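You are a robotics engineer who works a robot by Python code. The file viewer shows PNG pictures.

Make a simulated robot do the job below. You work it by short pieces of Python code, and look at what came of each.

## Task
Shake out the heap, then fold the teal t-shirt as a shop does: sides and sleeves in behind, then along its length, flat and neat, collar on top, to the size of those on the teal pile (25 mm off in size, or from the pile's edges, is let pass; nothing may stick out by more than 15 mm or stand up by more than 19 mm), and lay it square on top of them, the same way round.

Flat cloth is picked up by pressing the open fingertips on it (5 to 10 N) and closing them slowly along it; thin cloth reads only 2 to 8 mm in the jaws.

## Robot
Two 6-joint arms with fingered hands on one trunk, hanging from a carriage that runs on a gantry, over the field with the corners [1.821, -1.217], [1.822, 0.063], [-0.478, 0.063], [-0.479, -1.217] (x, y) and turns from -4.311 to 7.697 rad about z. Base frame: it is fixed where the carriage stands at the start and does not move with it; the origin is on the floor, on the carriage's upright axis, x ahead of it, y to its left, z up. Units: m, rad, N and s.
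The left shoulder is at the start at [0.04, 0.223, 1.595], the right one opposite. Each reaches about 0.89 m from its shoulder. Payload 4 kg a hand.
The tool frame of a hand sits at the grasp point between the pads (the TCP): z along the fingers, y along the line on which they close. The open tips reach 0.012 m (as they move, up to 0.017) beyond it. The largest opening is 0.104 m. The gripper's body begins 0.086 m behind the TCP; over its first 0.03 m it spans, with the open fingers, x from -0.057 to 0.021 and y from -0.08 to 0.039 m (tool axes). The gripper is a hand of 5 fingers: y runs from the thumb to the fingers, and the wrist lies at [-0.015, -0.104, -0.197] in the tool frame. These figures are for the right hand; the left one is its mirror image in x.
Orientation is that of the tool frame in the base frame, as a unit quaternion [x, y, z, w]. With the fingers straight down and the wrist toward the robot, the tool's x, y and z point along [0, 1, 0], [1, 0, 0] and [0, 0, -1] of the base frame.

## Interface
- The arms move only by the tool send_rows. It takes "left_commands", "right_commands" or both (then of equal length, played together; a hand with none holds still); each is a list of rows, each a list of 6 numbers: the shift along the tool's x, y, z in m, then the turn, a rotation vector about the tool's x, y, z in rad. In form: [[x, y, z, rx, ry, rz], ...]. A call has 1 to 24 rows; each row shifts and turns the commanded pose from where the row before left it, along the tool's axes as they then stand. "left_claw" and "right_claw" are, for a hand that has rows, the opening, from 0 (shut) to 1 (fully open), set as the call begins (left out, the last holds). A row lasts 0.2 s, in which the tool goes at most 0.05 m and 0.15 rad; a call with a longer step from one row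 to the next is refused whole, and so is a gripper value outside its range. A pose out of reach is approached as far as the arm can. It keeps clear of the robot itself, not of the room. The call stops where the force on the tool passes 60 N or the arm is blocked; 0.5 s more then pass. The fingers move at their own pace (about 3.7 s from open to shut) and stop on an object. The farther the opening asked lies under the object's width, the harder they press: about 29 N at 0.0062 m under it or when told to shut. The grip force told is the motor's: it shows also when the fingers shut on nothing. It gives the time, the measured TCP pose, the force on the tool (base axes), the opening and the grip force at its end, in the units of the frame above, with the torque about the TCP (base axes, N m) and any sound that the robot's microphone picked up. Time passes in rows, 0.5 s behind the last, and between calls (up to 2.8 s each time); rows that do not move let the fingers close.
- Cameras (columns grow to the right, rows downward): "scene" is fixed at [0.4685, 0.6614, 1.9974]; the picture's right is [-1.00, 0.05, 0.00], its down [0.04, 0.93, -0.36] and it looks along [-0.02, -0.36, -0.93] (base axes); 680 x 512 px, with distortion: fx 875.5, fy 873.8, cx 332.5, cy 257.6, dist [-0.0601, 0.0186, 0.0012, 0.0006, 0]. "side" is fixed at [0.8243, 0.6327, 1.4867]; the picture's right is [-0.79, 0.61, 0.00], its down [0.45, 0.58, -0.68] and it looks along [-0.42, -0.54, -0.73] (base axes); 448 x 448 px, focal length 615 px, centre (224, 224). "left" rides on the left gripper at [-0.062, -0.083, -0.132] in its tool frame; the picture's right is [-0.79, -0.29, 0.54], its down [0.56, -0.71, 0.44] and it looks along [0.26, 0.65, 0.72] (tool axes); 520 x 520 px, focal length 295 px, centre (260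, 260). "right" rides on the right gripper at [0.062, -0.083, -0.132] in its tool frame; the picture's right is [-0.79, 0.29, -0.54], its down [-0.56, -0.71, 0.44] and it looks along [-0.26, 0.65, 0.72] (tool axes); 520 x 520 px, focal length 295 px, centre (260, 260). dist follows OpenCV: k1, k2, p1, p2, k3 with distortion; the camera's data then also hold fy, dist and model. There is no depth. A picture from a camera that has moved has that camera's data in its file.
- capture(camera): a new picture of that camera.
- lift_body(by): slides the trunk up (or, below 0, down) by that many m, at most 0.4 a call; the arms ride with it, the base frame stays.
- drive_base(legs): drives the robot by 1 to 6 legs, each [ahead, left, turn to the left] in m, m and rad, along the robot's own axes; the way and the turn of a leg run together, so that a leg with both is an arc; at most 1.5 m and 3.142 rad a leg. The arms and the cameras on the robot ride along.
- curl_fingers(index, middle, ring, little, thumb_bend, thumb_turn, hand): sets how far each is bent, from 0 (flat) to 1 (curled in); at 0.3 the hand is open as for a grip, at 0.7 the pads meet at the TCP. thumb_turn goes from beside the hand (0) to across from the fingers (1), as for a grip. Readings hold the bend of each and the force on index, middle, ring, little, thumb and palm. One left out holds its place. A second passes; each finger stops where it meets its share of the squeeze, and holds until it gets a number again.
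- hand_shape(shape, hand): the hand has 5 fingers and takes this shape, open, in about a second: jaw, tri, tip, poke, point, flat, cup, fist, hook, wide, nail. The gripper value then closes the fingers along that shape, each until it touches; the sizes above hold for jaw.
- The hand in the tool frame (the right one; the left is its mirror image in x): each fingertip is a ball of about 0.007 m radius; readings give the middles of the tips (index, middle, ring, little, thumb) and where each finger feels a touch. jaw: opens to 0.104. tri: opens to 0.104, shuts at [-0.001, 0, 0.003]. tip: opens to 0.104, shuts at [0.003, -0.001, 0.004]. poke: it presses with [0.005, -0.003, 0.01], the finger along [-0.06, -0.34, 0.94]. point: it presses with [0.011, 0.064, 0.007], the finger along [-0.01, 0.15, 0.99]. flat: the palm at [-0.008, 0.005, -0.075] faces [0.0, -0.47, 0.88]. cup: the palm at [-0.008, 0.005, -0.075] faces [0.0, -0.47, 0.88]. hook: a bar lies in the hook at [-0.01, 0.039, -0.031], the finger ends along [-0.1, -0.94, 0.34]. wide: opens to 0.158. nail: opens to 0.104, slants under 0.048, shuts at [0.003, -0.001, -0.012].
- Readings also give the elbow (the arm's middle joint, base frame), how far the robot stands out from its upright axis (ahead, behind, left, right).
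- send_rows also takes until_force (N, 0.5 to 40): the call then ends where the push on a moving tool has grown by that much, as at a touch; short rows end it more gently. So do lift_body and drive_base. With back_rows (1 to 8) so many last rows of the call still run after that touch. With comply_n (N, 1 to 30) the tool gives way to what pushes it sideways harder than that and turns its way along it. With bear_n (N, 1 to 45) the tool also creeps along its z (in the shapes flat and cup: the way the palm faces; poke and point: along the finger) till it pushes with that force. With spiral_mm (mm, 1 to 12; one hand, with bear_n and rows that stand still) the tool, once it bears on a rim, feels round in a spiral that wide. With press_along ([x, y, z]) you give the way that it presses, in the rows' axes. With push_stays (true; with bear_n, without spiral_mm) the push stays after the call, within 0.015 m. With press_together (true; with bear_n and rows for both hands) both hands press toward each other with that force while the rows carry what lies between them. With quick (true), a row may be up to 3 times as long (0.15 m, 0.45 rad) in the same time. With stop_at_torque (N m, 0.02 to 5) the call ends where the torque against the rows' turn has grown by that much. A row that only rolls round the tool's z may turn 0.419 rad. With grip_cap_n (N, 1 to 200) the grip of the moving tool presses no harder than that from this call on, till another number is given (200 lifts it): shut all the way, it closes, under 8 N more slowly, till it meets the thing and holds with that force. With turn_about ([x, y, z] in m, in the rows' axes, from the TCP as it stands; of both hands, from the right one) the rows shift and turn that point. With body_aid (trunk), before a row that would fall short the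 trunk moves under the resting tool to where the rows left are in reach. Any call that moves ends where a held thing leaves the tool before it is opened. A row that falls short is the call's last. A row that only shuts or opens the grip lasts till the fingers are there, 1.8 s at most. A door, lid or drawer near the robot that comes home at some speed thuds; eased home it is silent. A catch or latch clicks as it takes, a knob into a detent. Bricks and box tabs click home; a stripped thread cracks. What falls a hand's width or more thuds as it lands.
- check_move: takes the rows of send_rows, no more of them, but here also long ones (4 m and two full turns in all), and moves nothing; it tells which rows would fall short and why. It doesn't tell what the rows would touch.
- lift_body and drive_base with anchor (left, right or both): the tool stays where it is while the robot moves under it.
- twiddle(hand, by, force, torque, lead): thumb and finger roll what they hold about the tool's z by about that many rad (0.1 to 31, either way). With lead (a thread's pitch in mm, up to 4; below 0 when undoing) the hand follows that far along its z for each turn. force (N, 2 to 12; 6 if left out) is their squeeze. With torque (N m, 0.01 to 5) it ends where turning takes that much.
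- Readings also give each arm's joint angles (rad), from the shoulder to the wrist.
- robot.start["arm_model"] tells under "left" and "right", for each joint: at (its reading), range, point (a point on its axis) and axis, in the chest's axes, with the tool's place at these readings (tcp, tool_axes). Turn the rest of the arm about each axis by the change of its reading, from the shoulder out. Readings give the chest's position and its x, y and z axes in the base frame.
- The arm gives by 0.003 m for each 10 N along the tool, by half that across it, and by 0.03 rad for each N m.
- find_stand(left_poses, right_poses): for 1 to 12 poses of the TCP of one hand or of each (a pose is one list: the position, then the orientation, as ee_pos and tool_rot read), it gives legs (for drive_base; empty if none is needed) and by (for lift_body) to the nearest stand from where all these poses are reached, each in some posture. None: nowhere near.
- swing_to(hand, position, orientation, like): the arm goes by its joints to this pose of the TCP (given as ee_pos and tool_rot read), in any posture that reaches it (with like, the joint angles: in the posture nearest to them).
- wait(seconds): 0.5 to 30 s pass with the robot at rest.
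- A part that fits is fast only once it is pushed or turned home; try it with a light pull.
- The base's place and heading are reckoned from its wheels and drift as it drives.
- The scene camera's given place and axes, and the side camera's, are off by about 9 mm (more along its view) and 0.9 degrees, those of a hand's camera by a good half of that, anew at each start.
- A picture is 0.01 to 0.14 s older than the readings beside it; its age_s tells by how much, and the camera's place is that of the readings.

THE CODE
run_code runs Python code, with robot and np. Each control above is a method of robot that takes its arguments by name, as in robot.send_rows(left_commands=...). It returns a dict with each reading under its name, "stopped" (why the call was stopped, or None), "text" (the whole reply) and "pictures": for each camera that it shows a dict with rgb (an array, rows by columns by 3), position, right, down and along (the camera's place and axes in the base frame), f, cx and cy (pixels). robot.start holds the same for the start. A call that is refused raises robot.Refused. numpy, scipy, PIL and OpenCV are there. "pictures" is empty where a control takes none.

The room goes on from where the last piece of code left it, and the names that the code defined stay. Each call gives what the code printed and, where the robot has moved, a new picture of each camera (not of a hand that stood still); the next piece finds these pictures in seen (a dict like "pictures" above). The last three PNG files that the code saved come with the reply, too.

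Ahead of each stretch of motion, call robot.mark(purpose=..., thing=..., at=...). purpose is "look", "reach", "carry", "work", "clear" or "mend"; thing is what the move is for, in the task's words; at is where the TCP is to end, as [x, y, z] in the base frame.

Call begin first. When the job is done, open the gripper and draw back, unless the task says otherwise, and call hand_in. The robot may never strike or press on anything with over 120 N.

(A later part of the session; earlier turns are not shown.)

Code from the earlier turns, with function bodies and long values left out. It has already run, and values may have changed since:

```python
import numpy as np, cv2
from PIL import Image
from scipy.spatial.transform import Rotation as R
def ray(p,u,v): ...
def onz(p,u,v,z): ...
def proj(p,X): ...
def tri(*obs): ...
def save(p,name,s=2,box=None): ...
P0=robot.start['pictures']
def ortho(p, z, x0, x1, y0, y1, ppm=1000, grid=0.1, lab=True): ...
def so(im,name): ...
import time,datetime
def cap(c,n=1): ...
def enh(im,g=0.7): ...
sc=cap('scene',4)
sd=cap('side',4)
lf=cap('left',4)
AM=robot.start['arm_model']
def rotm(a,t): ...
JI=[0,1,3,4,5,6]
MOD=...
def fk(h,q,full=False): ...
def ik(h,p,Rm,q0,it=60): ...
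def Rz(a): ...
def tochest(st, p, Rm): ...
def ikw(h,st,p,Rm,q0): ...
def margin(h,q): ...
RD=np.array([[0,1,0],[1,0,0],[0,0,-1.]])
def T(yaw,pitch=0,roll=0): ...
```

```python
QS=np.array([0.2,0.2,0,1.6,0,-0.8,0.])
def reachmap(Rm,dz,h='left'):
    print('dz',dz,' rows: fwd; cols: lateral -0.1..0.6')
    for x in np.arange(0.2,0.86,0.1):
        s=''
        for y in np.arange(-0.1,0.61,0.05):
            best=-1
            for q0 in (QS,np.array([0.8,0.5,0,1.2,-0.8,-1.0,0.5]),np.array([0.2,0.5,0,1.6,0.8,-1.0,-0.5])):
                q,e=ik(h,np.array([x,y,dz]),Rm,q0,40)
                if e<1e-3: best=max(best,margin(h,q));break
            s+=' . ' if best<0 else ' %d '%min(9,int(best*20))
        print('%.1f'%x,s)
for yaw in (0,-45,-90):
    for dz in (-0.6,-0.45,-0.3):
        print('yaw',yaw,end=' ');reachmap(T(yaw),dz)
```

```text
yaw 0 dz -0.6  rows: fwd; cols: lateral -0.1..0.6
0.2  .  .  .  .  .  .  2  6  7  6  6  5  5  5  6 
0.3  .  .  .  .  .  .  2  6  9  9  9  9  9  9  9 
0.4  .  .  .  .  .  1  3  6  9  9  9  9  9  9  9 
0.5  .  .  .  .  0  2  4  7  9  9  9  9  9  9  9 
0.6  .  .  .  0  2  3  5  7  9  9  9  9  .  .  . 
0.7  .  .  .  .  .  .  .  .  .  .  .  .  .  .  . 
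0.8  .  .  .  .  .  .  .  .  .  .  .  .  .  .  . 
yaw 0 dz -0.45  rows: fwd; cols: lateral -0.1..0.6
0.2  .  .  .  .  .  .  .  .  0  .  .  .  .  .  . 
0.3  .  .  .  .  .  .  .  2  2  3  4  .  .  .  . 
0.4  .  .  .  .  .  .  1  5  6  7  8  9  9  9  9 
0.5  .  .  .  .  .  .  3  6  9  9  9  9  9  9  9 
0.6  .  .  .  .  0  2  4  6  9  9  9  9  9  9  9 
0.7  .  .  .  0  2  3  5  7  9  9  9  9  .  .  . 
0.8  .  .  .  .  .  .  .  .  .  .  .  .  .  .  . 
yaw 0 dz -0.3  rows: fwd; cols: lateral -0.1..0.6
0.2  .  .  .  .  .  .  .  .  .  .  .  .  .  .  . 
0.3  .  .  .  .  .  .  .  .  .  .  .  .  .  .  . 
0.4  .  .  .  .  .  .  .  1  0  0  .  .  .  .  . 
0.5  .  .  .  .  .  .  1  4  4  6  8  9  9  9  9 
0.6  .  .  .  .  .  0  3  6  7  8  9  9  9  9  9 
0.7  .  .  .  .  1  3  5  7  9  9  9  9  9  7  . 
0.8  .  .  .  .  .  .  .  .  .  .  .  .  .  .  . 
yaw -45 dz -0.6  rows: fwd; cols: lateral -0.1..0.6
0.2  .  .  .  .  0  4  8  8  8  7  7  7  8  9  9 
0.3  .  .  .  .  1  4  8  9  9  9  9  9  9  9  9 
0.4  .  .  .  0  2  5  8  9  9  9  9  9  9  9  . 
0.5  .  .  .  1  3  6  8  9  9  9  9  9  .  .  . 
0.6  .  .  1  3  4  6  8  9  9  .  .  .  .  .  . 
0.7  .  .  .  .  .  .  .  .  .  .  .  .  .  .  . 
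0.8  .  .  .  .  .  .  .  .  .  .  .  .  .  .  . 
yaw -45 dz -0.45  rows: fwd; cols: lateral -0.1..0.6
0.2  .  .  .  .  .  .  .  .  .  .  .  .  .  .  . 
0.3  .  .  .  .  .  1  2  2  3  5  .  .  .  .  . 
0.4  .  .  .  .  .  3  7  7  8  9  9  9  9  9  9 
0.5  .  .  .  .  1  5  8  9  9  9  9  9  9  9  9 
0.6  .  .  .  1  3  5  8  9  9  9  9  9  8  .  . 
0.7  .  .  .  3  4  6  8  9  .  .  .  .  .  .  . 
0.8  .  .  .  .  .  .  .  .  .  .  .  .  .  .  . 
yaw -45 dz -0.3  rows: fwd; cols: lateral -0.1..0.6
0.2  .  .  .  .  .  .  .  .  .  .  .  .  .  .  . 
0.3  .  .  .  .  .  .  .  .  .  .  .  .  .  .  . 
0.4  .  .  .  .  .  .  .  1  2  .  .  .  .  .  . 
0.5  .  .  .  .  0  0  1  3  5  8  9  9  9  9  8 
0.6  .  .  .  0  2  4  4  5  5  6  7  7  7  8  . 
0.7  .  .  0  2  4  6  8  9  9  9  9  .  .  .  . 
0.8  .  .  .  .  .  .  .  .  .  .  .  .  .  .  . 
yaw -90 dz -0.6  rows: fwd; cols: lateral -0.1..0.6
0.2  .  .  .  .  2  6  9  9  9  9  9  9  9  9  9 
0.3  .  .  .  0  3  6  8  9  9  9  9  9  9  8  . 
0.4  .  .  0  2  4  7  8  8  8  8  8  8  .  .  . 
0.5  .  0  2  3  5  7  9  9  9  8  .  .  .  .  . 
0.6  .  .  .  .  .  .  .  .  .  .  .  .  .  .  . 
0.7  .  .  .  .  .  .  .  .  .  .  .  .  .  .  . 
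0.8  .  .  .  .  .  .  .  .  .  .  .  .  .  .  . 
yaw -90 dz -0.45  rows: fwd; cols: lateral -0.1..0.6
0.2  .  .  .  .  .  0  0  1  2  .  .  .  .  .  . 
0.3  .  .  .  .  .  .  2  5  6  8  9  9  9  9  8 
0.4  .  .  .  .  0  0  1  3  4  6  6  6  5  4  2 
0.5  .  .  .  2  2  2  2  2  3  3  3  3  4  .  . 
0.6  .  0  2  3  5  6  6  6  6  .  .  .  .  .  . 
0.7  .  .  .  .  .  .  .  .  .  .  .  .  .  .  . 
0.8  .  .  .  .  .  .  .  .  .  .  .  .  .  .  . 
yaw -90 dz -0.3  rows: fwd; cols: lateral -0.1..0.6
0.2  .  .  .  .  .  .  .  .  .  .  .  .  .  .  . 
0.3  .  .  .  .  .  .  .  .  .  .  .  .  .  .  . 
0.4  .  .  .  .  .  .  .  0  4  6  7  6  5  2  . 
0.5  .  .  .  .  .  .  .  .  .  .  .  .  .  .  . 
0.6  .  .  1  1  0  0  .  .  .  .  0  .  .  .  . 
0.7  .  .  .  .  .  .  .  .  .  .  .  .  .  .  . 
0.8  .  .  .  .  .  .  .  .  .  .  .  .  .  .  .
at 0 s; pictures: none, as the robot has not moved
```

```python
S=dict(robot.start)
def upd(r,show=True):
    global S
    S.update({k:v for k,v in r.items() if k!='pictures'})
    if show: brief(r)
    return r
def brief(r=None):
    r=r or S
    print('t',r.get('time_s'),'stopped',r.get('stopped'),'base',S['robot x, y, heading'],'chest z',S['chest position'][2])
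    for h in('left','right'):
        print(' ',h,S[h+'_ee_pos'],'F',S[h+'_contact_force'],'w',S[h+'_gripper_width'],'ff',S[h+'_finger_force'],'q',S[h+'_joint angles'])
def pose(h): return np.array(S[h+'_ee_pos'],float),R.from_quat(S[h+'_tool_rot']).as_matrix()
def stand():
    b=S['robot x, y, heading'];c=S['chest position'];return (c[0],c[1],b[2],c[2])
def leg_to(x,y,hd,frm=None):
    b=frm if frm is not None else S['robot x, y, heading']
    d=Rz(b[2])[:2,:2].T@np.array([x-b[0],y-b[1]]);th=hd-b[2]
    if abs(th)>1e-4:
        M=np.array([[np.sin(th),-(1-np.cos(th))],[1-np.cos(th),np.sin(th)]])/th;d=np.linalg.solve(M,d)
    return [float(d[0]),float(d[1]),float(th)]
lg=leg_to(0.70,-0.22,np.pi/2);print(lg)
robot.mark(purpose='reach',thing='the heap (teal t-shirt)',at=[0.34,0.05,1.07])
t0=time.time();r=upd(robot.drive_base(legs=[lg]));print(time.time()-t0);print(r['text'])
```

```text
[0.3767554989817559, -0.7210740538151973, 1.5707963267948966]
t 4.4 stopped None base [0.6953, -0.2213, 1.565] chest z 1.595
  left [0.3393, 0.0465, 1.0728] F [0.1, 0.0, -0.2] w 0.1037 ff 0.0 q [-0.74, 0.487, 0.0, 2.142, 0.127, -0.738, 0.386]
  right [0.6333, 0.3951, 1.0301] F [0.0, -0.3, 0.1] w 0.1037 ff 0.1 q [0.724, -0.36, 0.0, 0.473, 2.524, 0.653, -2.597]
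0.8829410076141357
time_s: 4.4
left_ee_pos: [0.3393, 0.0465, 1.0728]
left_tool_rot: [0.003, 1.0, 0.0, 0.0]
left_contact_force: [0.1, 0.0, -0.2]
left_torque: [0.01, 0.01, 0.01]
left_gripper_width: 0.1037
left_finger_force: 0.0
left_shape: jaw
left_bend: [0.3, 0.3, 0.3, 0.3, 0.3, 0.98]
left_finger forces: [0.0, 0.1, 0.0, 0.1, 0.0, 0.0]
left_fingertips: [[-0.011, 0.0581, 0.0034], [0.0094, 0.0589, 0.0042], [0.0309, 0.0584, 0.0005], [0.0553, 0.0549, -0.0178], [-0.0006, -0.0591, 0.0017]]
left_joint angles: [-0.74, 0.487, 0.0, 2.142, 0.127, -0.738, 0.386]
left_elbow: [0.314, -0.365, 1.35]
right_ee_pos: [0.6333, 0.3951, 1.0301]
right_tool_rot: [0.003, 1.0, 0.0, 0.0]
right_contact_force: [0.0, -0.3, 0.1]
right_torque: [0.04, 0.0, -0.01]
right_gripper_width: 0.1037
right_finger_force: 0.1
right_shape: jaw
right_bend: [0.3, 0.3, 0.3, 0.3, 0.3, 0.98]
right_finger forces: [0.1, 0.1, 0.0, 0.0, 0.1, 0.0]
right_fingertips: [[0.0105, 0.0577, 0.0036], [-0.01, 0.059, 0.0036], [-0.0312, 0.0594, -0.0002], [-0.0544, 0.0546, -0.0176], [-0.0002, -0.0591, 0.0022]]
right_joint angles: [0.724, -0.36, 0.0, 0.473, 2.524, 0.653, -2.597]
right_elbow: [0.802, 0.051, 1.374]
trunk travel left (down, up): [-0.768, 0.032]
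robot x, y, heading: [0.6953, -0.2213, 1.565]
stands out: [0.7, 0.22, 0.46, 0.29]
chest position: [0.6986, -0.2241, 1.595]
chest axes: [[0.0056, 1.0, 0.0], [-1.0, 0.0056, 0.0001], [0.0001, 0.0, 1.0]]
cut short: leg 1
at 4 s; pictures: scene, right, left, side
```

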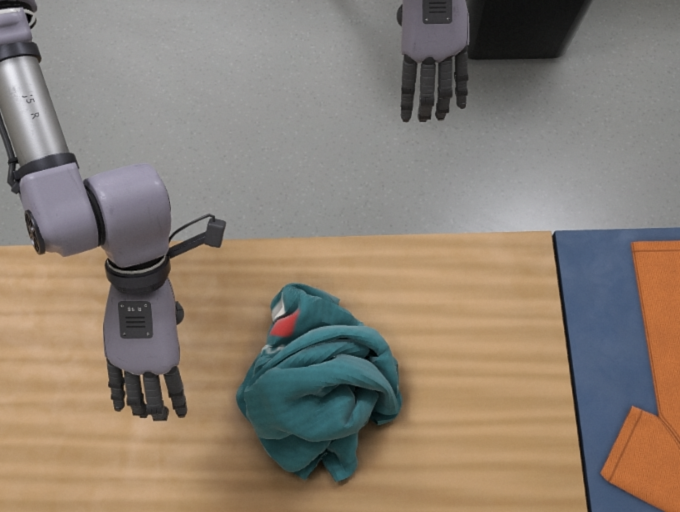

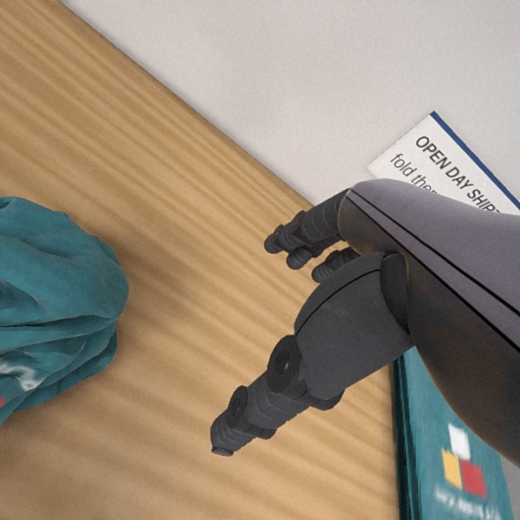

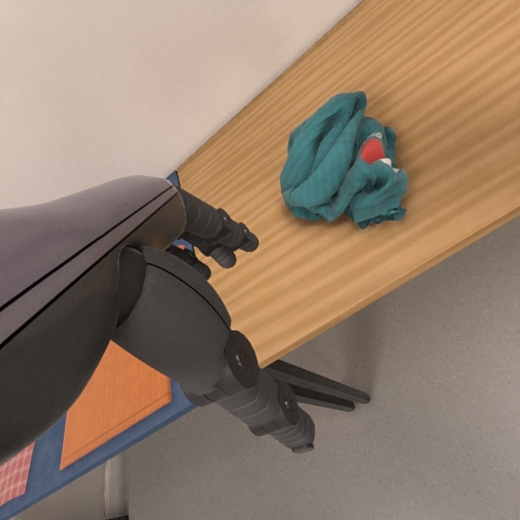

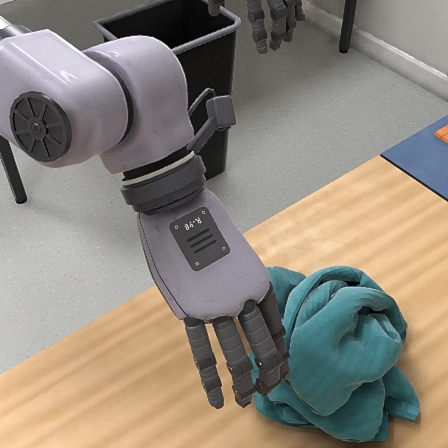

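```python
def vcam(p,target,fov=40,N=900,up=(0,0,1)):
    o=np.array(p['position'],float);a=np.array(target,float)-o;a/=np.linalg.norm(a)
    r=np.cross(a,np.array(up,float));r/=np.linalg.norm(r);d=np.cross(a,r);f=N/2/np.tan(np.radians(fov/2))
    U,V=np.meshgrid(np.arange(N),np.arange(N))
    D=a+((U.ravel()-N/2)/f)[:,None]*r+((V.ravel()-N/2)/f)[:,None]*d
    uv=proj(p,o+D);uv[D@p['along']<0.02]=-1e4;uv=np.clip(uv,-1e4,1e4)
    im=cv2.remap(np.array(p['rgb'],np.uint8),uv[:,0].reshape(N,N).astype(np.float32),uv[:,1].reshape(N,N).astype(np.float32),cv2.INTER_CUBIC)
    return dict(rgb=im,position=o,right=r,down=d,along=a,f=f,cx=N/2,cy=N/2)
L1=cap('left',6);R1=cap('right',6)
vL1=vcam(L1,[0.48,0.3,0.85],32);so(enh(vL1['rgb'],0.6),'a.png')
vR1=vcam(R1,[0.8,0.6,0.85],110,1000);so(enh(vR1['rgb'],0.8),'b.png')
so(ortho(R1,0.835,0.9,1.45,0.1,0.8,1200),'c.png')
```

```text
at 4 s; pictures: a.png, b.png, c.png
```

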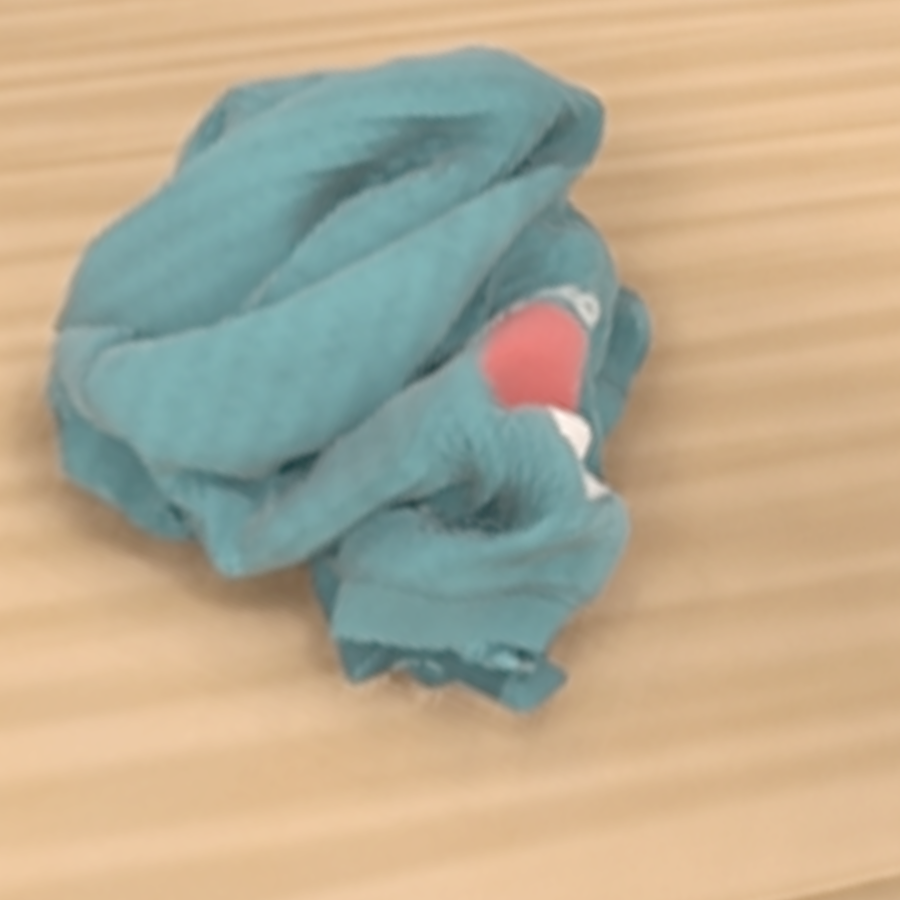

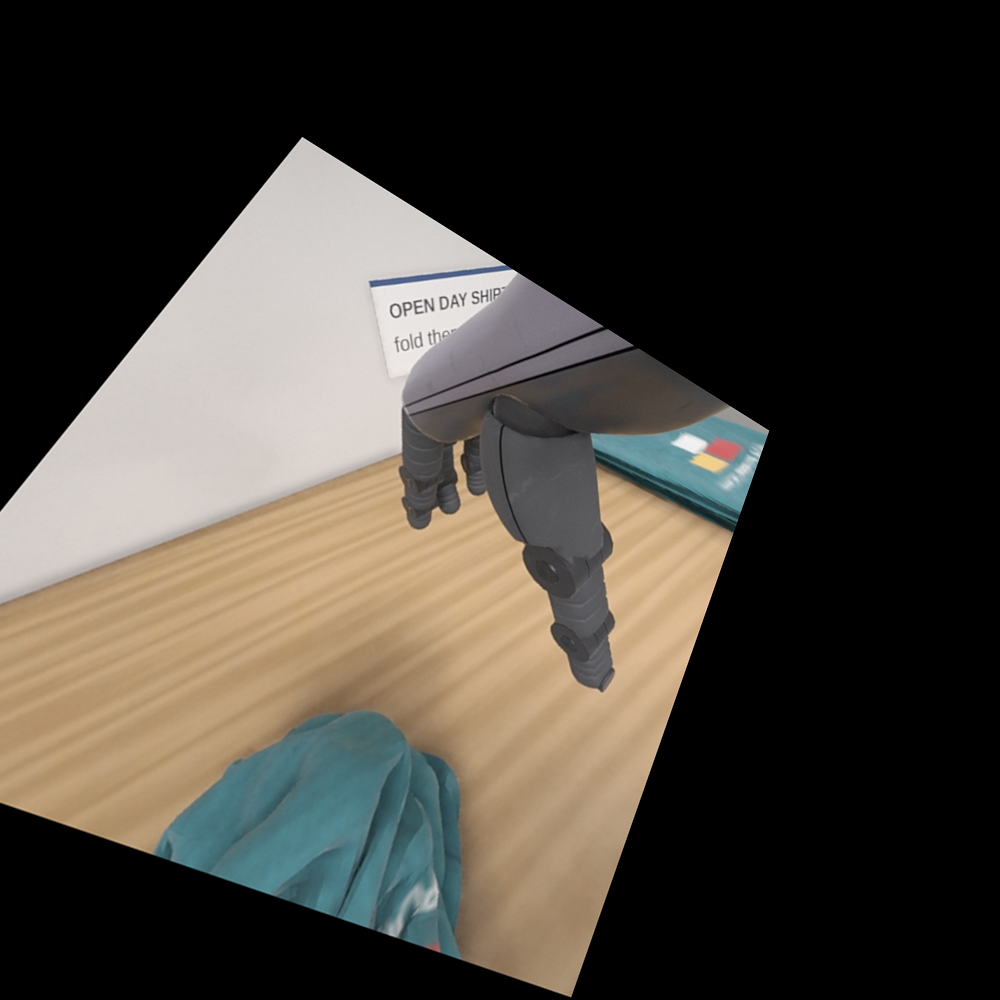

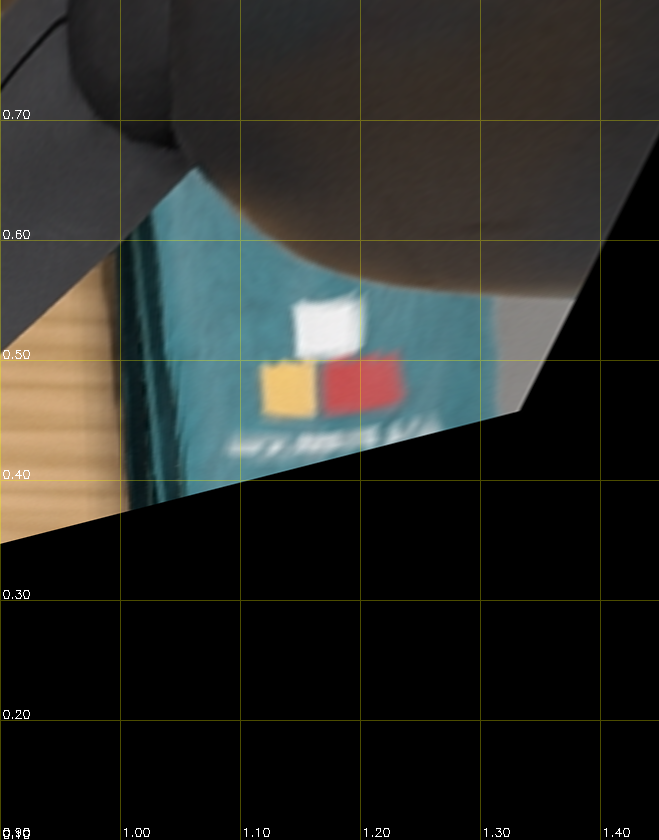

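```python
def Zl(u,v):return (lf,u/5.5+215,v/5.5+175)
def Zs(u,v):return (sc,u/4.5+215,v/4.5+270)
print('band left',tri((vL1,333,635),Zl(890,345)),tri((vL1,333,635),Zl(890,345),Zs(560,133)))
print('band seam left',tri((vL1,340,585),Zl(825,358)))
print('under corner',tri((vL1,352,682),Zl(918,358)))
print('band right',tri((vL1,535,660),Zl(890,185)))
print('ridge pt',tri((vL1,228,572),Zl(832,492),Zs(660,238)))
print('red',tri((vL1,483,360),Zl(495,232),Zs(385,178)))
print('top tip',tri((vL1,500,535),Zl(720,80),Zs(350,62)))
for uv in [(525,710),(352,682),(565,680)]: print(onz(vL1,*uv,0.80))
so(ortho(L1,0.797,-0.3,1.1,0.0,1.0,900),'a.png')
```

```text
band left (array([0.4338, 0.257 , 0.8242]), [0.001, 0.001]) (array([0.438 , 0.2625, 0.8151]), [0.0043, 0.0063, 0.0061])
band seam left (array([0.4389, 0.2722, 0.8284]), [0.0008, 0.0008])
under corner (array([0.4377, 0.2517, 0.8057]), [0.0009, 0.0009])
band right (array([0.4871, 0.232 , 0.8201]), [0.0049, 0.0049])
ridge pt (array([0.4095, 0.2972, 0.8133]), [0.0042, 0.0072, 0.0065])
red (array([0.4938, 0.3117, 0.8826]), [0.0055, 0.0118, 0.0088])
top tip (array([0.4973, 0.2551, 0.8653]), [0.0145, 0.0089, 0.0084])
[0.4879 0.2323 0.8   ]
[0.4376 0.2551 0.8   ]
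[0.5032 0.2403 0.8   ]
at 4 s; pictures: a.png
```

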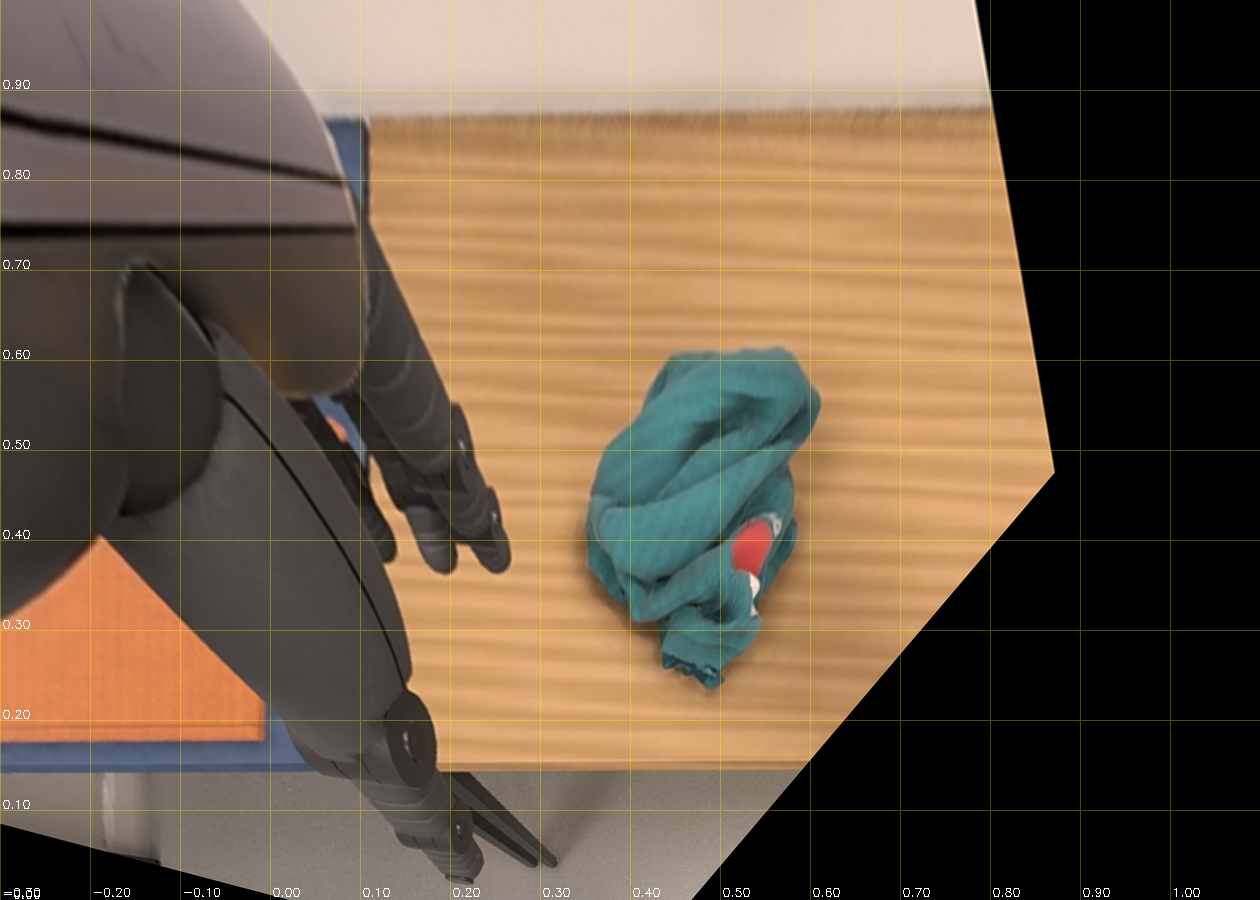

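```python
from scipy.interpolate import PchipInterpolator, CubicSpline
from scipy.spatial.transform import Slerp
def quat(Rm): return [float(v) for v in R.from_matrix(Rm).as_quat()]
def ang(A,B): return np.linalg.norm(R.from_matrix(A.T@B).as_rotvec())
def _curve(wp,v,w,knots=None):
    P=np.array([x[0] for x in wp],float);Rs=R.from_matrix([x[1] for x in wp])
    c=np.array([max(np.linalg.norm(P[i+1]-P[i])/v,ang(wp[i][1],wp[i+1][1])/w,1e-3) for i in range(len(wp)-1)])
    return P,Rs,c
def ease(u,a=0.2):
    vm=1/(1-a);u=np.asarray(u,float)
    return np.where(u<a,vm*u*u/(2*a),np.where(u>1-a,1-vm*(1-u)**2/(2*a),vm*(u-a/2)))
def plan(W,v=0.045,w=0.135,n=None,a=0.18,start=None):
    """W: {hand:[(p,R),...]} -> {hand:[poses incl. start]}"""
    C={h:_curve([(start[h] if start else pose(h))]+list(wp),v,w) for h,wp in W.items()}
    if len({len(c[2]) for c in C.values()})==1:
        cm=np.max([c[2] for c in C.values()],0);C={h:(c[0],c[1],cm) for h,c in C.items()}
    N=n or max(1,int(np.ceil(max(c[2].sum() for c in C.values()))))
    while True:
        out={};ok=True
        for h,(P,Rs,c) in C.items():
            k=np.r_[0,np.cumsum(c)];k/=k[-1];u=np.clip(ease(np.arange(N+1)/N,a),0,1)
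            pp=PchipInterpolator(k,P)(u);rr=Slerp(k,Rs)(u).as_matrix()
            out[h]=list(zip(pp,rr))
            if np.linalg.norm(np.diff(pp,axis=0),axis=1).max()>v*1.08 or max(ang(rr[i],rr[i+1]) for i in range(N))>w*1.08: ok=False
        if ok: return out
        N+=1
def torows(ps):
    return [[float(x) for x in np.r_[ps[i][1].T@(ps[i+1][0]-ps[i][0]),R.from_matrix(ps[i][1].T@ps[i+1][1]).as_rotvec()]] for i in range(len(ps)-1)]
def simq(h,ps,st=None,q0=None,verbose=True):
    st=st or stand();q=np.array(q0 if q0 is not None else S[h+'_joint angles'],float);worst=0;mm=9;dq=0;Q=[]
    for p,Rm in ps:
        q2,e=ikw(h,st,p,Rm,q);worst=max(worst,e);mm=min(mm,margin(h,q2))
        if Q:dq=max(dq,np.abs(q2-q).max())
        q=q2;Q.append(q)
    if verbose:print(h,'rows',len(ps)-1,'err %.4f margin %.2f maxdq %.2f'%(worst,mm,dq),'q_end',q.round(2))
    return worst,mm,dq,q
def send(pl,claw=None,hold=0,show=True,**kw):
    rows={h:torows(ps)+[[0.]*6]*hold for h,ps in pl.items()};N=len(next(iter(rows.values())))
    nc=int(np.ceil(N/24));sz=int(np.ceil(N/nc))
    for i in range(0,N,sz):
        a={h+'_commands':r[i:i+sz] for h,r in rows.items()}
        if claw and i==0:a.update({h+'_claw':c for h,c in claw.items()})
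        r=upd(robot.send_rows(**a,**kw),False)
        extra=[l for l in r['text'].split('\n') if not l.startswith(('left_','right_','time_s','trunk travel','robot x','stands out','chest '))]
        if extra and show:print('  >>',extra)
        if r['stopped']:break
    if show:brief(r)
    return r
def go(W,claw=None,dry=False,v=0.045,w=0.135,n=None,a=0.18,force=False,**kw):
    pl=plan(W,v,w,n,a);bad=False
    for h,ps in pl.items():
        e,mm,dq,q=simq(h,ps)
        if e>0.003:bad=True
    if dry:return pl
    if bad and not force: raise RuntimeError('out of reach')
    return send(pl,claw,**kw)
def best_ik(h,st,p,Rm):
    out=[]
    for q0 in (QS,np.array([0.8,0.5,0,1.2,-0.8,-1.0,0.5]),np.array([0.2,0.5,0,1.6,0.8,-1.0,-0.5]),np.array([0.2,0.3,0,1.6,0,0.8,0]),np.array([0.5,0.5,0,1.6,1.5,-1,-1.5]),np.array([0.5,0.5,0,1.6,-1.5,-1,1.5])):
        q,e=ikw(h,st,p,Rm,q0)
        if e<1e-3 and not any(np.abs(q-o).max()<0.05 for o in out):out.append(q)
    return out
st=stand()
for z in (1.5,1.45,1.4):
    print(z,best_ik('left',st[:3]+(z,),[0.462,0.252,0.812],T(68)))
for p,Rm in [([0.90,0.22,1.15],T(120,20)),([0.88,0.2,1.2],T(135,35)),([0.85,0.2,1.2],T(140,45))]:
    print(best_ik('right',st,p,Rm))
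for zt in (1.45,1.62):
  for p,Rm in [([0.55,0.3,1.55],T(50,50)),([0.62,0.3,1.55],T(30,50)),([0.55,0.3,1.55],T(50,30)),([0.55,0.3,1.55],T(50,70))]:
    print(zt,p,best_ik('left',st[:3]+(zt,),p,Rm))
```

```text
1.5 [array([ 0.1164,  0.0213,  0.    ,  1.1176,  0.4026, -0.6605, -0.6214]), array([ 0.1368,  0.1998,  0.    ,  0.841 , -2.2332,  0.5167,  2.0933])]
1.45 [array([ 0.0478,  0.0212,  0.    ,  1.3612,  0.3327, -0.8235, -0.5264]), array([ 0.0624,  0.2479,  0.    ,  1.135 , -2.4096,  0.6787,  2.3653])]
1.4 [array([ 0.0118,  0.0228,  0.    ,  1.5591,  0.2943, -0.9773, -0.4619]), array([ 0.0239,  0.2936,  0.    ,  1.358 , -2.4863,  0.8251,  2.5337])]
[array([-0.2146,  0.0834,  0.    ,  2.1225,  0.5607, -1.0216, -0.5404]), array([-0.2002,  0.4418,  0.    ,  1.8305, -2.1703,  0.7283,  2.4839])]
[array([-0.2957,  0.3682,  0.    ,  2.2055,  1.1331, -0.8285, -0.7693]), array([-0.2628,  0.456 ,  0.    ,  1.8014, -1.5482,  0.724 ,  1.8553])]
[array([-0.2842,  0.3666,  0.    ,  2.1169,  1.4748, -0.7744, -1.0818]), array([-0.2459,  0.3185,  0.    ,  1.6984, -1.3355,  0.8306,  1.5294])]
1.45 [0.55, 0.3, 1.55] [array([ 0.9457,  0.2105,  0.    ,  2.3223,  0.8647, -1.6188,  0.1836])]
1.45 [0.62, 0.3, 1.55] [array([ 0.9859,  0.1163,  0.    ,  2.1572,  1.1391, -1.5669,  0.0309]), array([ 1.0171,  0.2737,  0.    ,  1.7582, -1.8214,  1.3914,  2.8434])]
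1.45 [0.55, 0.3, 1.55] []
1.45 [0.55, 0.3, 1.55] [array([ 0.6864,  0.2397,  0.    ,  2.4062,  0.8098, -1.1144,  0.1067])]
1.62 [0.55, 0.3, 1.55] [array([ 0.396 ,  0.2407,  0.    ,  2.4254,  0.8312, -1.2509, -0.0716]), array([ 0.4173,  0.605 ,  0.    ,  2.0716, -1.9236,  0.8891,  2.8814])]
1.62 [0.62, 0.3, 1.55] [array([ 0.5157,  0.1365,  0.    ,  2.257 ,  1.1532, -1.3604, -0.2803]), array([ 0.5474,  0.2893,  0.    ,  1.8558, -1.7441,  1.188 ,  2.5123])]
1.62 [0.55, 0.3, 1.55] [array([ 0.6691,  0.0793,  0.    ,  2.3383,  0.7308, -1.8322, -0.0456]), array([ 0.6877,  0.4799,  0.    ,  2.0118, -2.0806,  1.4685,  2.9992])]
1.62 [0.55, 0.3, 1.55] [array([ 0.1767,  0.2849,  0.    ,  2.3996,  0.9925, -0.7029, -0.2917]), array([ 0.2036,  0.4482,  0.    ,  2.013 , -1.5352,  0.513 ,  2.2796])]
at 4 s; pictures: none, as the robot has not moved
```

```python
Rr=T(125,25);pr=[0.92,0.22,1.24];qs=best_ik('right',stand(),pr,Rr);print(qs)
robot.mark(purpose='reach',thing='teal t-shirt (right hand ready beside the heap)',at=pr)
r=upd(robot.swing_to(hand='right',position=pr,orientation=quat(Rr),like=[float(x) for x in qs[0]]))
robot.mark(purpose='reach',thing='collar of the teal t-shirt',at=[0.462,0.252,0.812])
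r=upd(robot.lift_body(by=-0.11))
r=go({'left':[([0.452,0.228,0.915],T(68))]},claw={'left':0.65})
```

```text
[array([-0.2047,  0.3701,  0.    ,  2.3097,  0.7612, -1.0245, -0.351 ]), array([-0.1842,  0.6991,  0.    ,  1.965 , -1.9418,  0.7036,  2.5618])]
t 8.1 stopped None base [0.6956, -0.2212, 1.565] chest z 1.5947
  left [0.3395, 0.0466, 1.0728] F [0.0, 0.1, 0.0] w 0.1037 ff 0.0 q [-0.74, 0.487, 0.0, 2.142, 0.127, -0.738, 0.387]
  right [0.9204, 0.2201, 1.2399] F [0.5, -0.1, -0.6] w 0.1038 ff 0.1 q [-0.202, 0.372, 0.0, 2.311, 0.761, -1.031, -0.349]
t 10.0 stopped None base [0.6956, -0.2212, 1.565] chest z 1.4854
  left [0.3397, 0.0463, 0.9631] F [0.1, 0.2, 0.2] w 0.1037 ff 0.0 q [-0.742, 0.487, 0.0, 2.142, 0.127, -0.737, 0.386]
  right [0.9204, 0.2202, 1.131] F [0.3, -0.3, 0.1] w 0.1038 ff 0.0 q [-0.202, 0.372, 0.0, 2.311, 0.761, -1.03, -0.351]
left rows 6 err 0.0002 margin 0.37 maxdq 0.22 q_end [-0.07  0.06  0.    1.69  0.31 -1.03 -0.44]
  >> ["left joints allow a turn about the tool's z of: [2.618, -0.873]"]
t 11.6 stopped None base [0.6956, -0.2212, 1.565] chest z 1.4854
  left [0.4523, 0.2284, 0.9151] F [-0.1, 0.1, -0.2] w 0.0691 ff 0.1 q [-0.065, 0.054, 0.0, 1.695, 0.312, -1.03, -0.44]
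  right [0.9203, 0.2202, 1.13] F [0.2, -0.4, -0.5] w 0.1038 ff 0.0 q [-0.202, 0.37, 0.0, 2.309, 0.761, -1.03, -0.353]
at 12 s; pictures: scene, right, left, side
```

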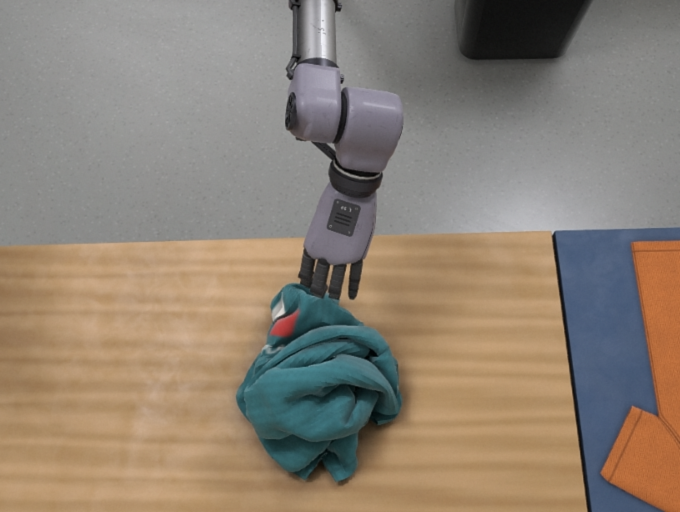

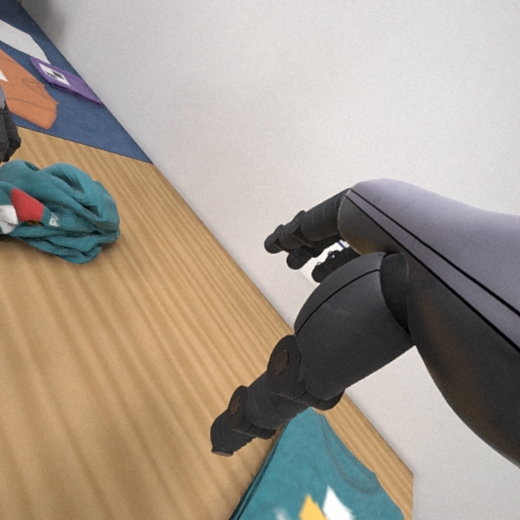

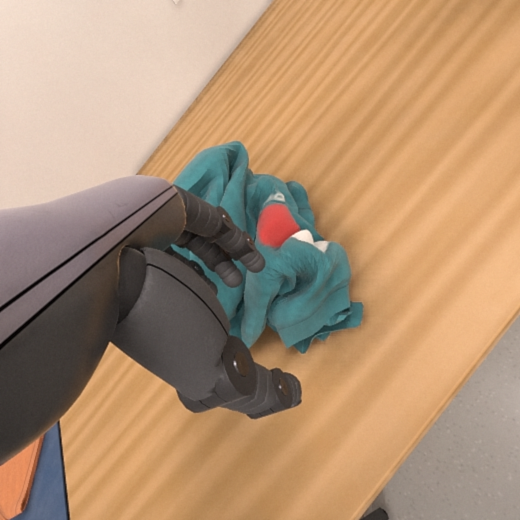

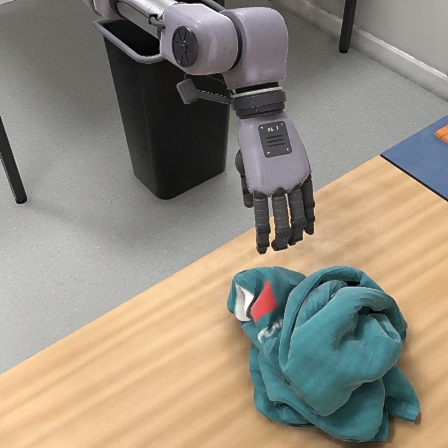

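```python
L2=cap('left',5);vL2=vcam(L2,[0.47,0.265,0.83],32);so(enh(vL2['rgb'],0.6),'a.png')
def tips(h):
    p,Rm=pose(h);return p+np.array(S[h+'_fingertips'])@Rm.T
def mark(p,pts,s=3,col=(255,0,0)):
    im=cv2.resize(np.array(p['rgb'],np.uint8),None,fx=s,fy=s,interpolation=cv2.INTER_CUBIC)
    for u,v in proj(p,pts):
        if abs(u)<5000 and abs(v)<5000: cv2.circle(im,(int((u+.5)*s),int((v+.5)*s)),3,col,-1)
    return im
a=mark(seen['scene'],tips('left'),4)[200*4:350*4,250*4:400*4];b=mark(seen['side'],tips('left'),4)[150*4:300*4,200*4:350*4]
so(np.hstack([enh(a),enh(b)]),'b.png');print(S['left_fingertips'])
R2=cap('right',5);so(ortho(R2,0.835,0.9,1.45,0.1,0.9,1200),'c.png')
```

```text
[[-0.009, 0.0401, 0.0037], [0.0094, 0.0404, 0.0033], [0.0293, 0.0408, -0.0002], [0.0525, 0.0412, -0.0125], [-0.0002, -0.0407, 0.0027]]
at 12 s; pictures: a.png, b.png, c.png
```

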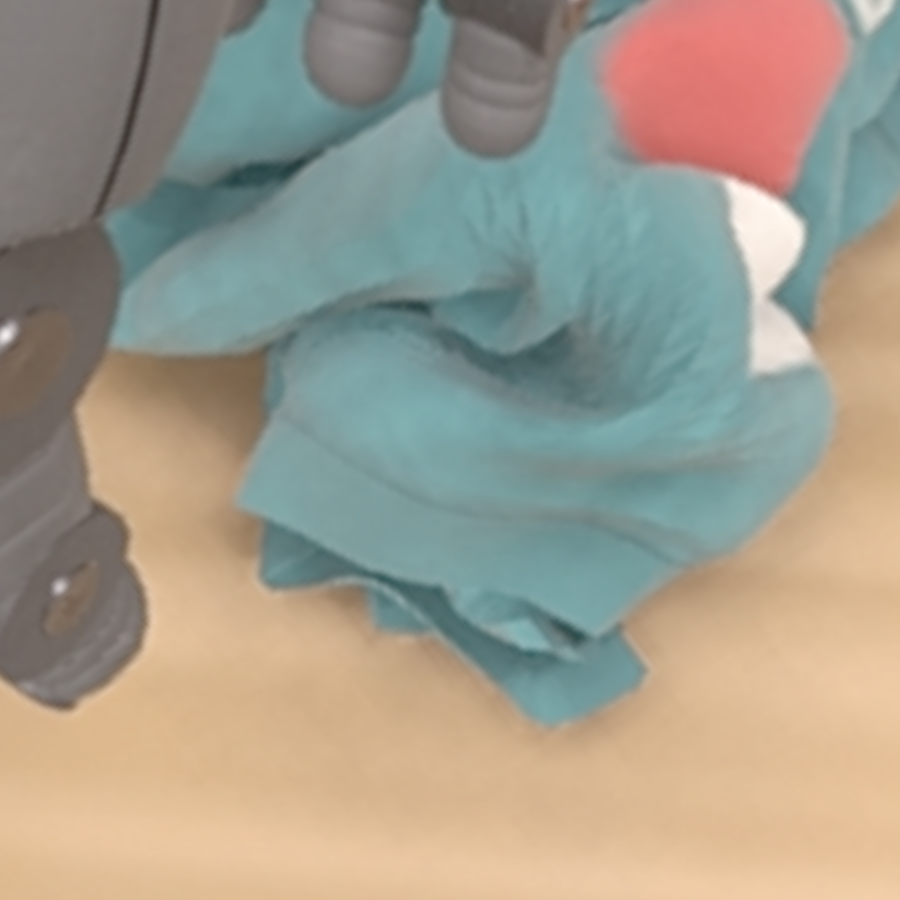

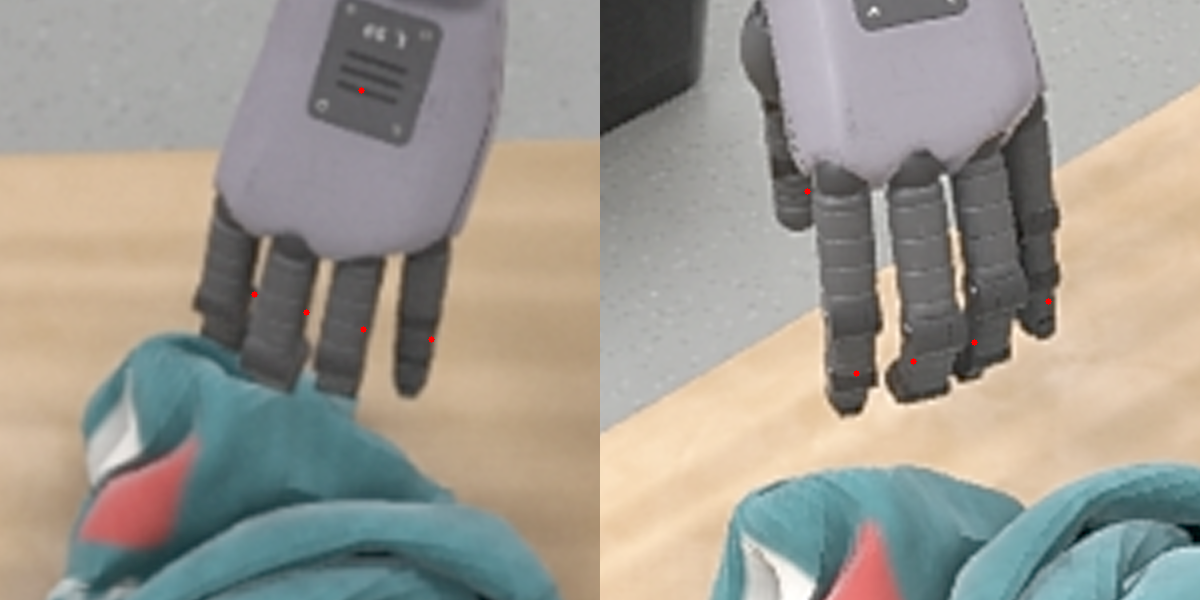

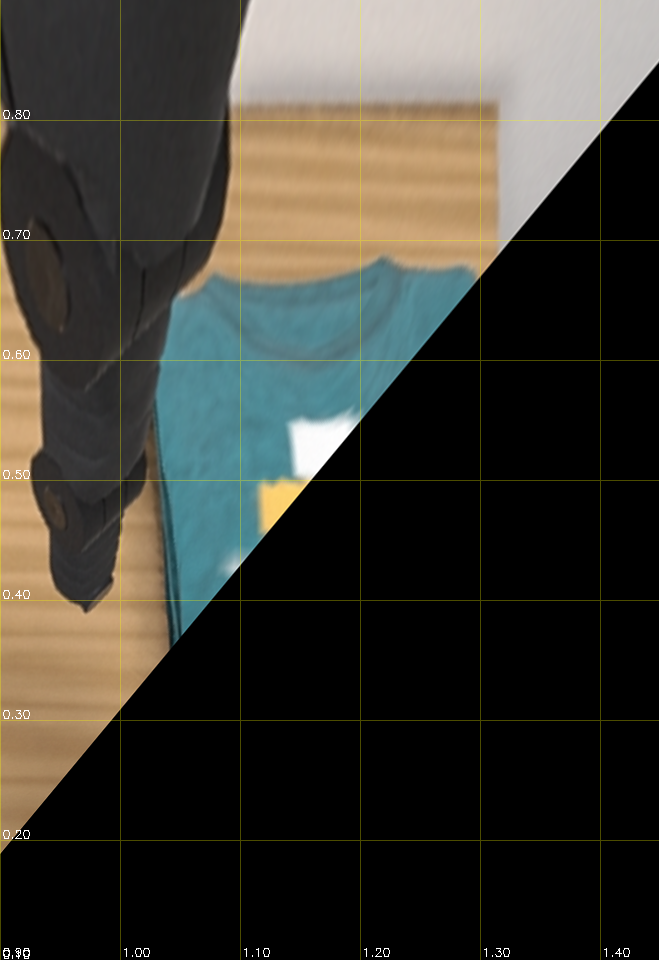

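```python
print(tri((vL2,240,500),(vL1,333,635)));print(tri((vL2,265,585),(vL1,352,682)));print(tri((vL2,552,725),(vL1,525,710)));print(tri((vL2,647,672),(vL1,567,678)));print(tri((vL2,597,635),(vL1,540,657)));print(tri((vL2,283,415),(vL1,340,585)))
print(tri((vL2,602,65),(vL1,483,360)))
print(proj(vL2,[[0.462,0.252,0.812],[0.462,0.252,0.83],[0.462,0.26,0.83]]))
```

```text
(array([0.4339, 0.2622, 0.8158]), [0.0004, 0.0004])
(array([0.4377, 0.2535, 0.8015]), [0.0005, 0.0005])
(array([0.4882, 0.23  , 0.8023]), [0.0011, 0.0011])
(array([0.5051, 0.2424, 0.7974]), [0.0005, 0.0005])
(array([0.4953, 0.2418, 0.8122]), [0.0005, 0.0005])
(array([0.4395, 0.2786, 0.8186]), [0.0008, 0.0008])
(array([0.4902, 0.299 , 0.8855]), [0.0013, 0.0013])
[[398.5673 569.0784]
 [395.4479 516.2307]
 [399.1488 473.5961]]
at 12 s; pictures: none, as the robot has not moved
```

```python
def down(hs,d=0.05,f=4,step=0.005,**kw):
    n=int(np.ceil(d/step));a={}
    for h in hs:
        p,Rm=pose(h);a[h+'_commands']=[[float(x) for x in np.r_[Rm.T@np.array([0,0,-d/n]),0,0,0]]]*n
    r=upd(robot.send_rows(**a,until_force=f,**kw));xt(r);return r
def xt(r):
    extra=[l for l in r['text'].split('\n') if not l.startswith(('left_','right_','time_s','trunk travel','robot x','stands out','chest ','left joints','right joints'))]
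    if extra:print('  >>',extra)
def pinch(hs,bear=7,n=8,**kw):
    a={}
    for h in hs:a[h+'_commands']=[[0.]*6]*n;a[h+'_claw']=0.0
    r=upd(robot.send_rows(**a,bear_n=bear,**kw));xt(r)
    for h in hs:print(h,'finger forces',S[h+'_finger forces'])
    return r
robot.mark(purpose='reach',thing='cuff of the teal t-shirt',at=[0.465,0.254,0.81])
go({'left':[([0.462,0.248,0.87],T(72)),([0.465,0.254,0.835],T(72))]},claw={'left':0.36},v=0.025)
down(['left'],0.035,4)
pinch(['left'],6,8)
```

```text
left rows 4 err 0.0000 margin 0.40 maxdq 0.12 q_end [ 0.06 -0.    0.    1.3   0.27 -0.75 -0.45]
  >> ["left joints allow a turn about the tool's z of: [1.396, -1.222]"]
t 12.9 stopped None base [0.6956, -0.2212, 1.565] chest z 1.4854
  left [0.4651, 0.2537, 0.8345] F [0.1, -0.1, 2.0] w 0.0358 ff 0.2 q [0.056, 0.0, 0.0, 1.3, 0.274, -0.752, -0.452]
  right [0.9201, 0.2202, 1.1299] F [0.3, -0.1, -0.1] w 0.1038 ff 0.0 q [-0.202, 0.37, 0.0, 2.309, 0.763, -1.03, -0.353]
t 14.4 stopped stopped in row 4 (left hand): the force on the tool changed by as much as was asked; the commanded pose now lies on the row's line, as far along as the tool got base [0.6956, -0.2212, 1.565] chest z 1.4853
  left [0.4644, 0.2548, 0.8277] F [0.0, -0.6, 3.7] w 0.0368 ff 0.0 q [0.065, 0.002, 0.0, 1.265, 0.286, -0.723, -0.466]
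  right [0.9202, 0.2203, 1.1299] F [0.7, -0.4, -0.3] w 0.1038 ff 0.0 q [-0.202, 0.37, 0.0, 2.309, 0.763, -1.03, -0.353]
  >> ["stopped in row 4 (left hand): the force on the tool changed by as much as was asked; the commanded pose now lies on the row's line, as far along as the tool got"]
t 18.3 stopped None base [0.6956, -0.2212, 1.565] chest z 1.4854
  left [0.4647, 0.2555, 0.8235] F [-0.3, -0.7, 6.2] w 0.0 ff 29.2 q [0.072, 0.0, 0.0, 1.244, 0.29, -0.709, -0.473]
  right [0.9201, 0.2205, 1.13] F [0.8, 0.0, -0.2] w 0.1038 ff 0.1 q [-0.202, 0.37, 0.0, 2.309, 0.763, -1.03, -0.353]
left finger forces [0.0, 0.0, 0.0, 0.0, 0.0, 0.0]
at 18 s; pictures: scene, left, side
```

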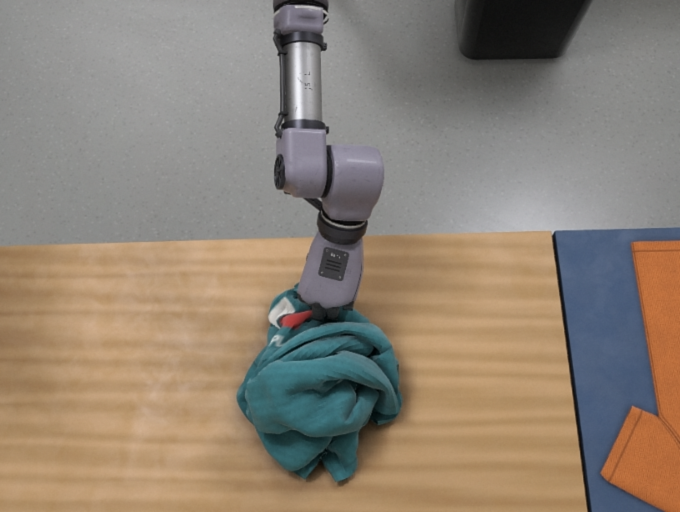

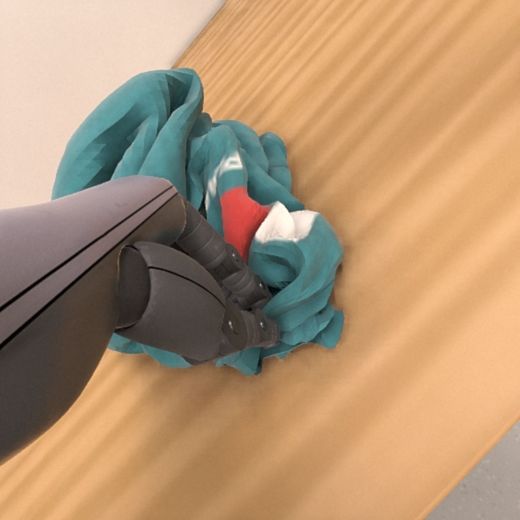

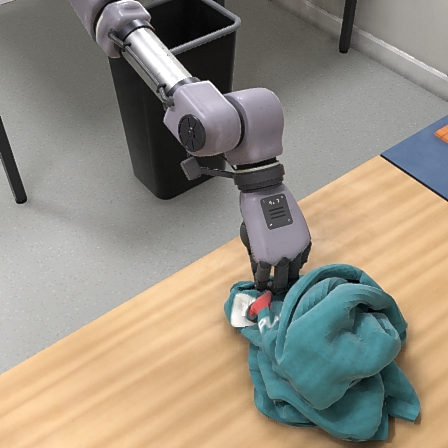

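```python
print(S['text'])
L3=cap('left',4);save(enh(L3['rgb']),'a.png',5,(180,210,380,410))
```

```text
time_s: 18.3
left_ee_pos: [0.4647, 0.2555, 0.8235]
left_tool_rot: [0.157, 0.988, 0.003, 0.001]
left_contact_force: [-0.3, -0.7, 6.2]
left_mean force: [0.28, -0.1, 5.31]
left_torque: [0.03, -0.03, -0.02]
left_gripper_width: 0.0
left_finger_force: 29.2
left_shape: jaw
left_bend: [0.67, 0.7, 0.71, 0.72, 0.7, 1.0]
left_finger forces: [0.0, 0.0, 0.0, 0.0, 0.0, 0.0]
left_fingertips: [[-0.0059, 0.0062, 0.0051], [0.0103, 0.0054, 0.0051], [0.0262, 0.0008, -0.0006], [0.043, 0.0015, -0.012], [0.0, -0.0081, 0.0045]]
left_joint angles: [0.072, 0.0, 0.0, 1.244, 0.29, -0.709, -0.473]
left_elbow: [0.476, -0.128, 1.144]
right_ee_pos: [0.9201, 0.2205, 1.13]
right_tool_rot: [-0.295, 0.931, 0.205, -0.065]
right_contact_force: [0.8, 0.0, -0.2]
right_mean force: [0.57, -0.3, -0.3]
right_torque: [0.01, 0.08, 0.06]
right_gripper_width: 0.1038
right_finger_force: 0.1
right_shape: jaw
right_bend: [0.3, 0.3, 0.3, 0.3, 0.3, 0.98]
right_finger forces: [0.1, 0.0, 0.0, 0.0, 0.0, 0.0]
right_fingertips: [[0.0105, 0.0577, 0.0036], [-0.01, 0.059, 0.0036], [-0.0312, 0.0594, -0.0002], [-0.0544, 0.0546, -0.0176], [-0.0002, -0.0591, 0.0022]]
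right_joint angles: [-0.202, 0.37, 0.0, 2.309, 0.763, -1.03, -0.353]
right_elbow: [1.046, -0.221, 1.165]
left joints allow a turn about the tool's z of: [1.222, -1.222]
trunk travel left (down, up): [-0.658, 0.142]
robot x, y, heading: [0.6956, -0.2212, 1.565]
stands out: [0.53, 0.09, 0.33, 0.41]
chest position: [0.6988, -0.2238, 1.4854]
chest axes: [[0.0054, 1.0, 0.0003], [-1.0, 0.0054, 0.0002], [0.0002, -0.0003, 1.0]]
at 18 s; pictures: a.png
```

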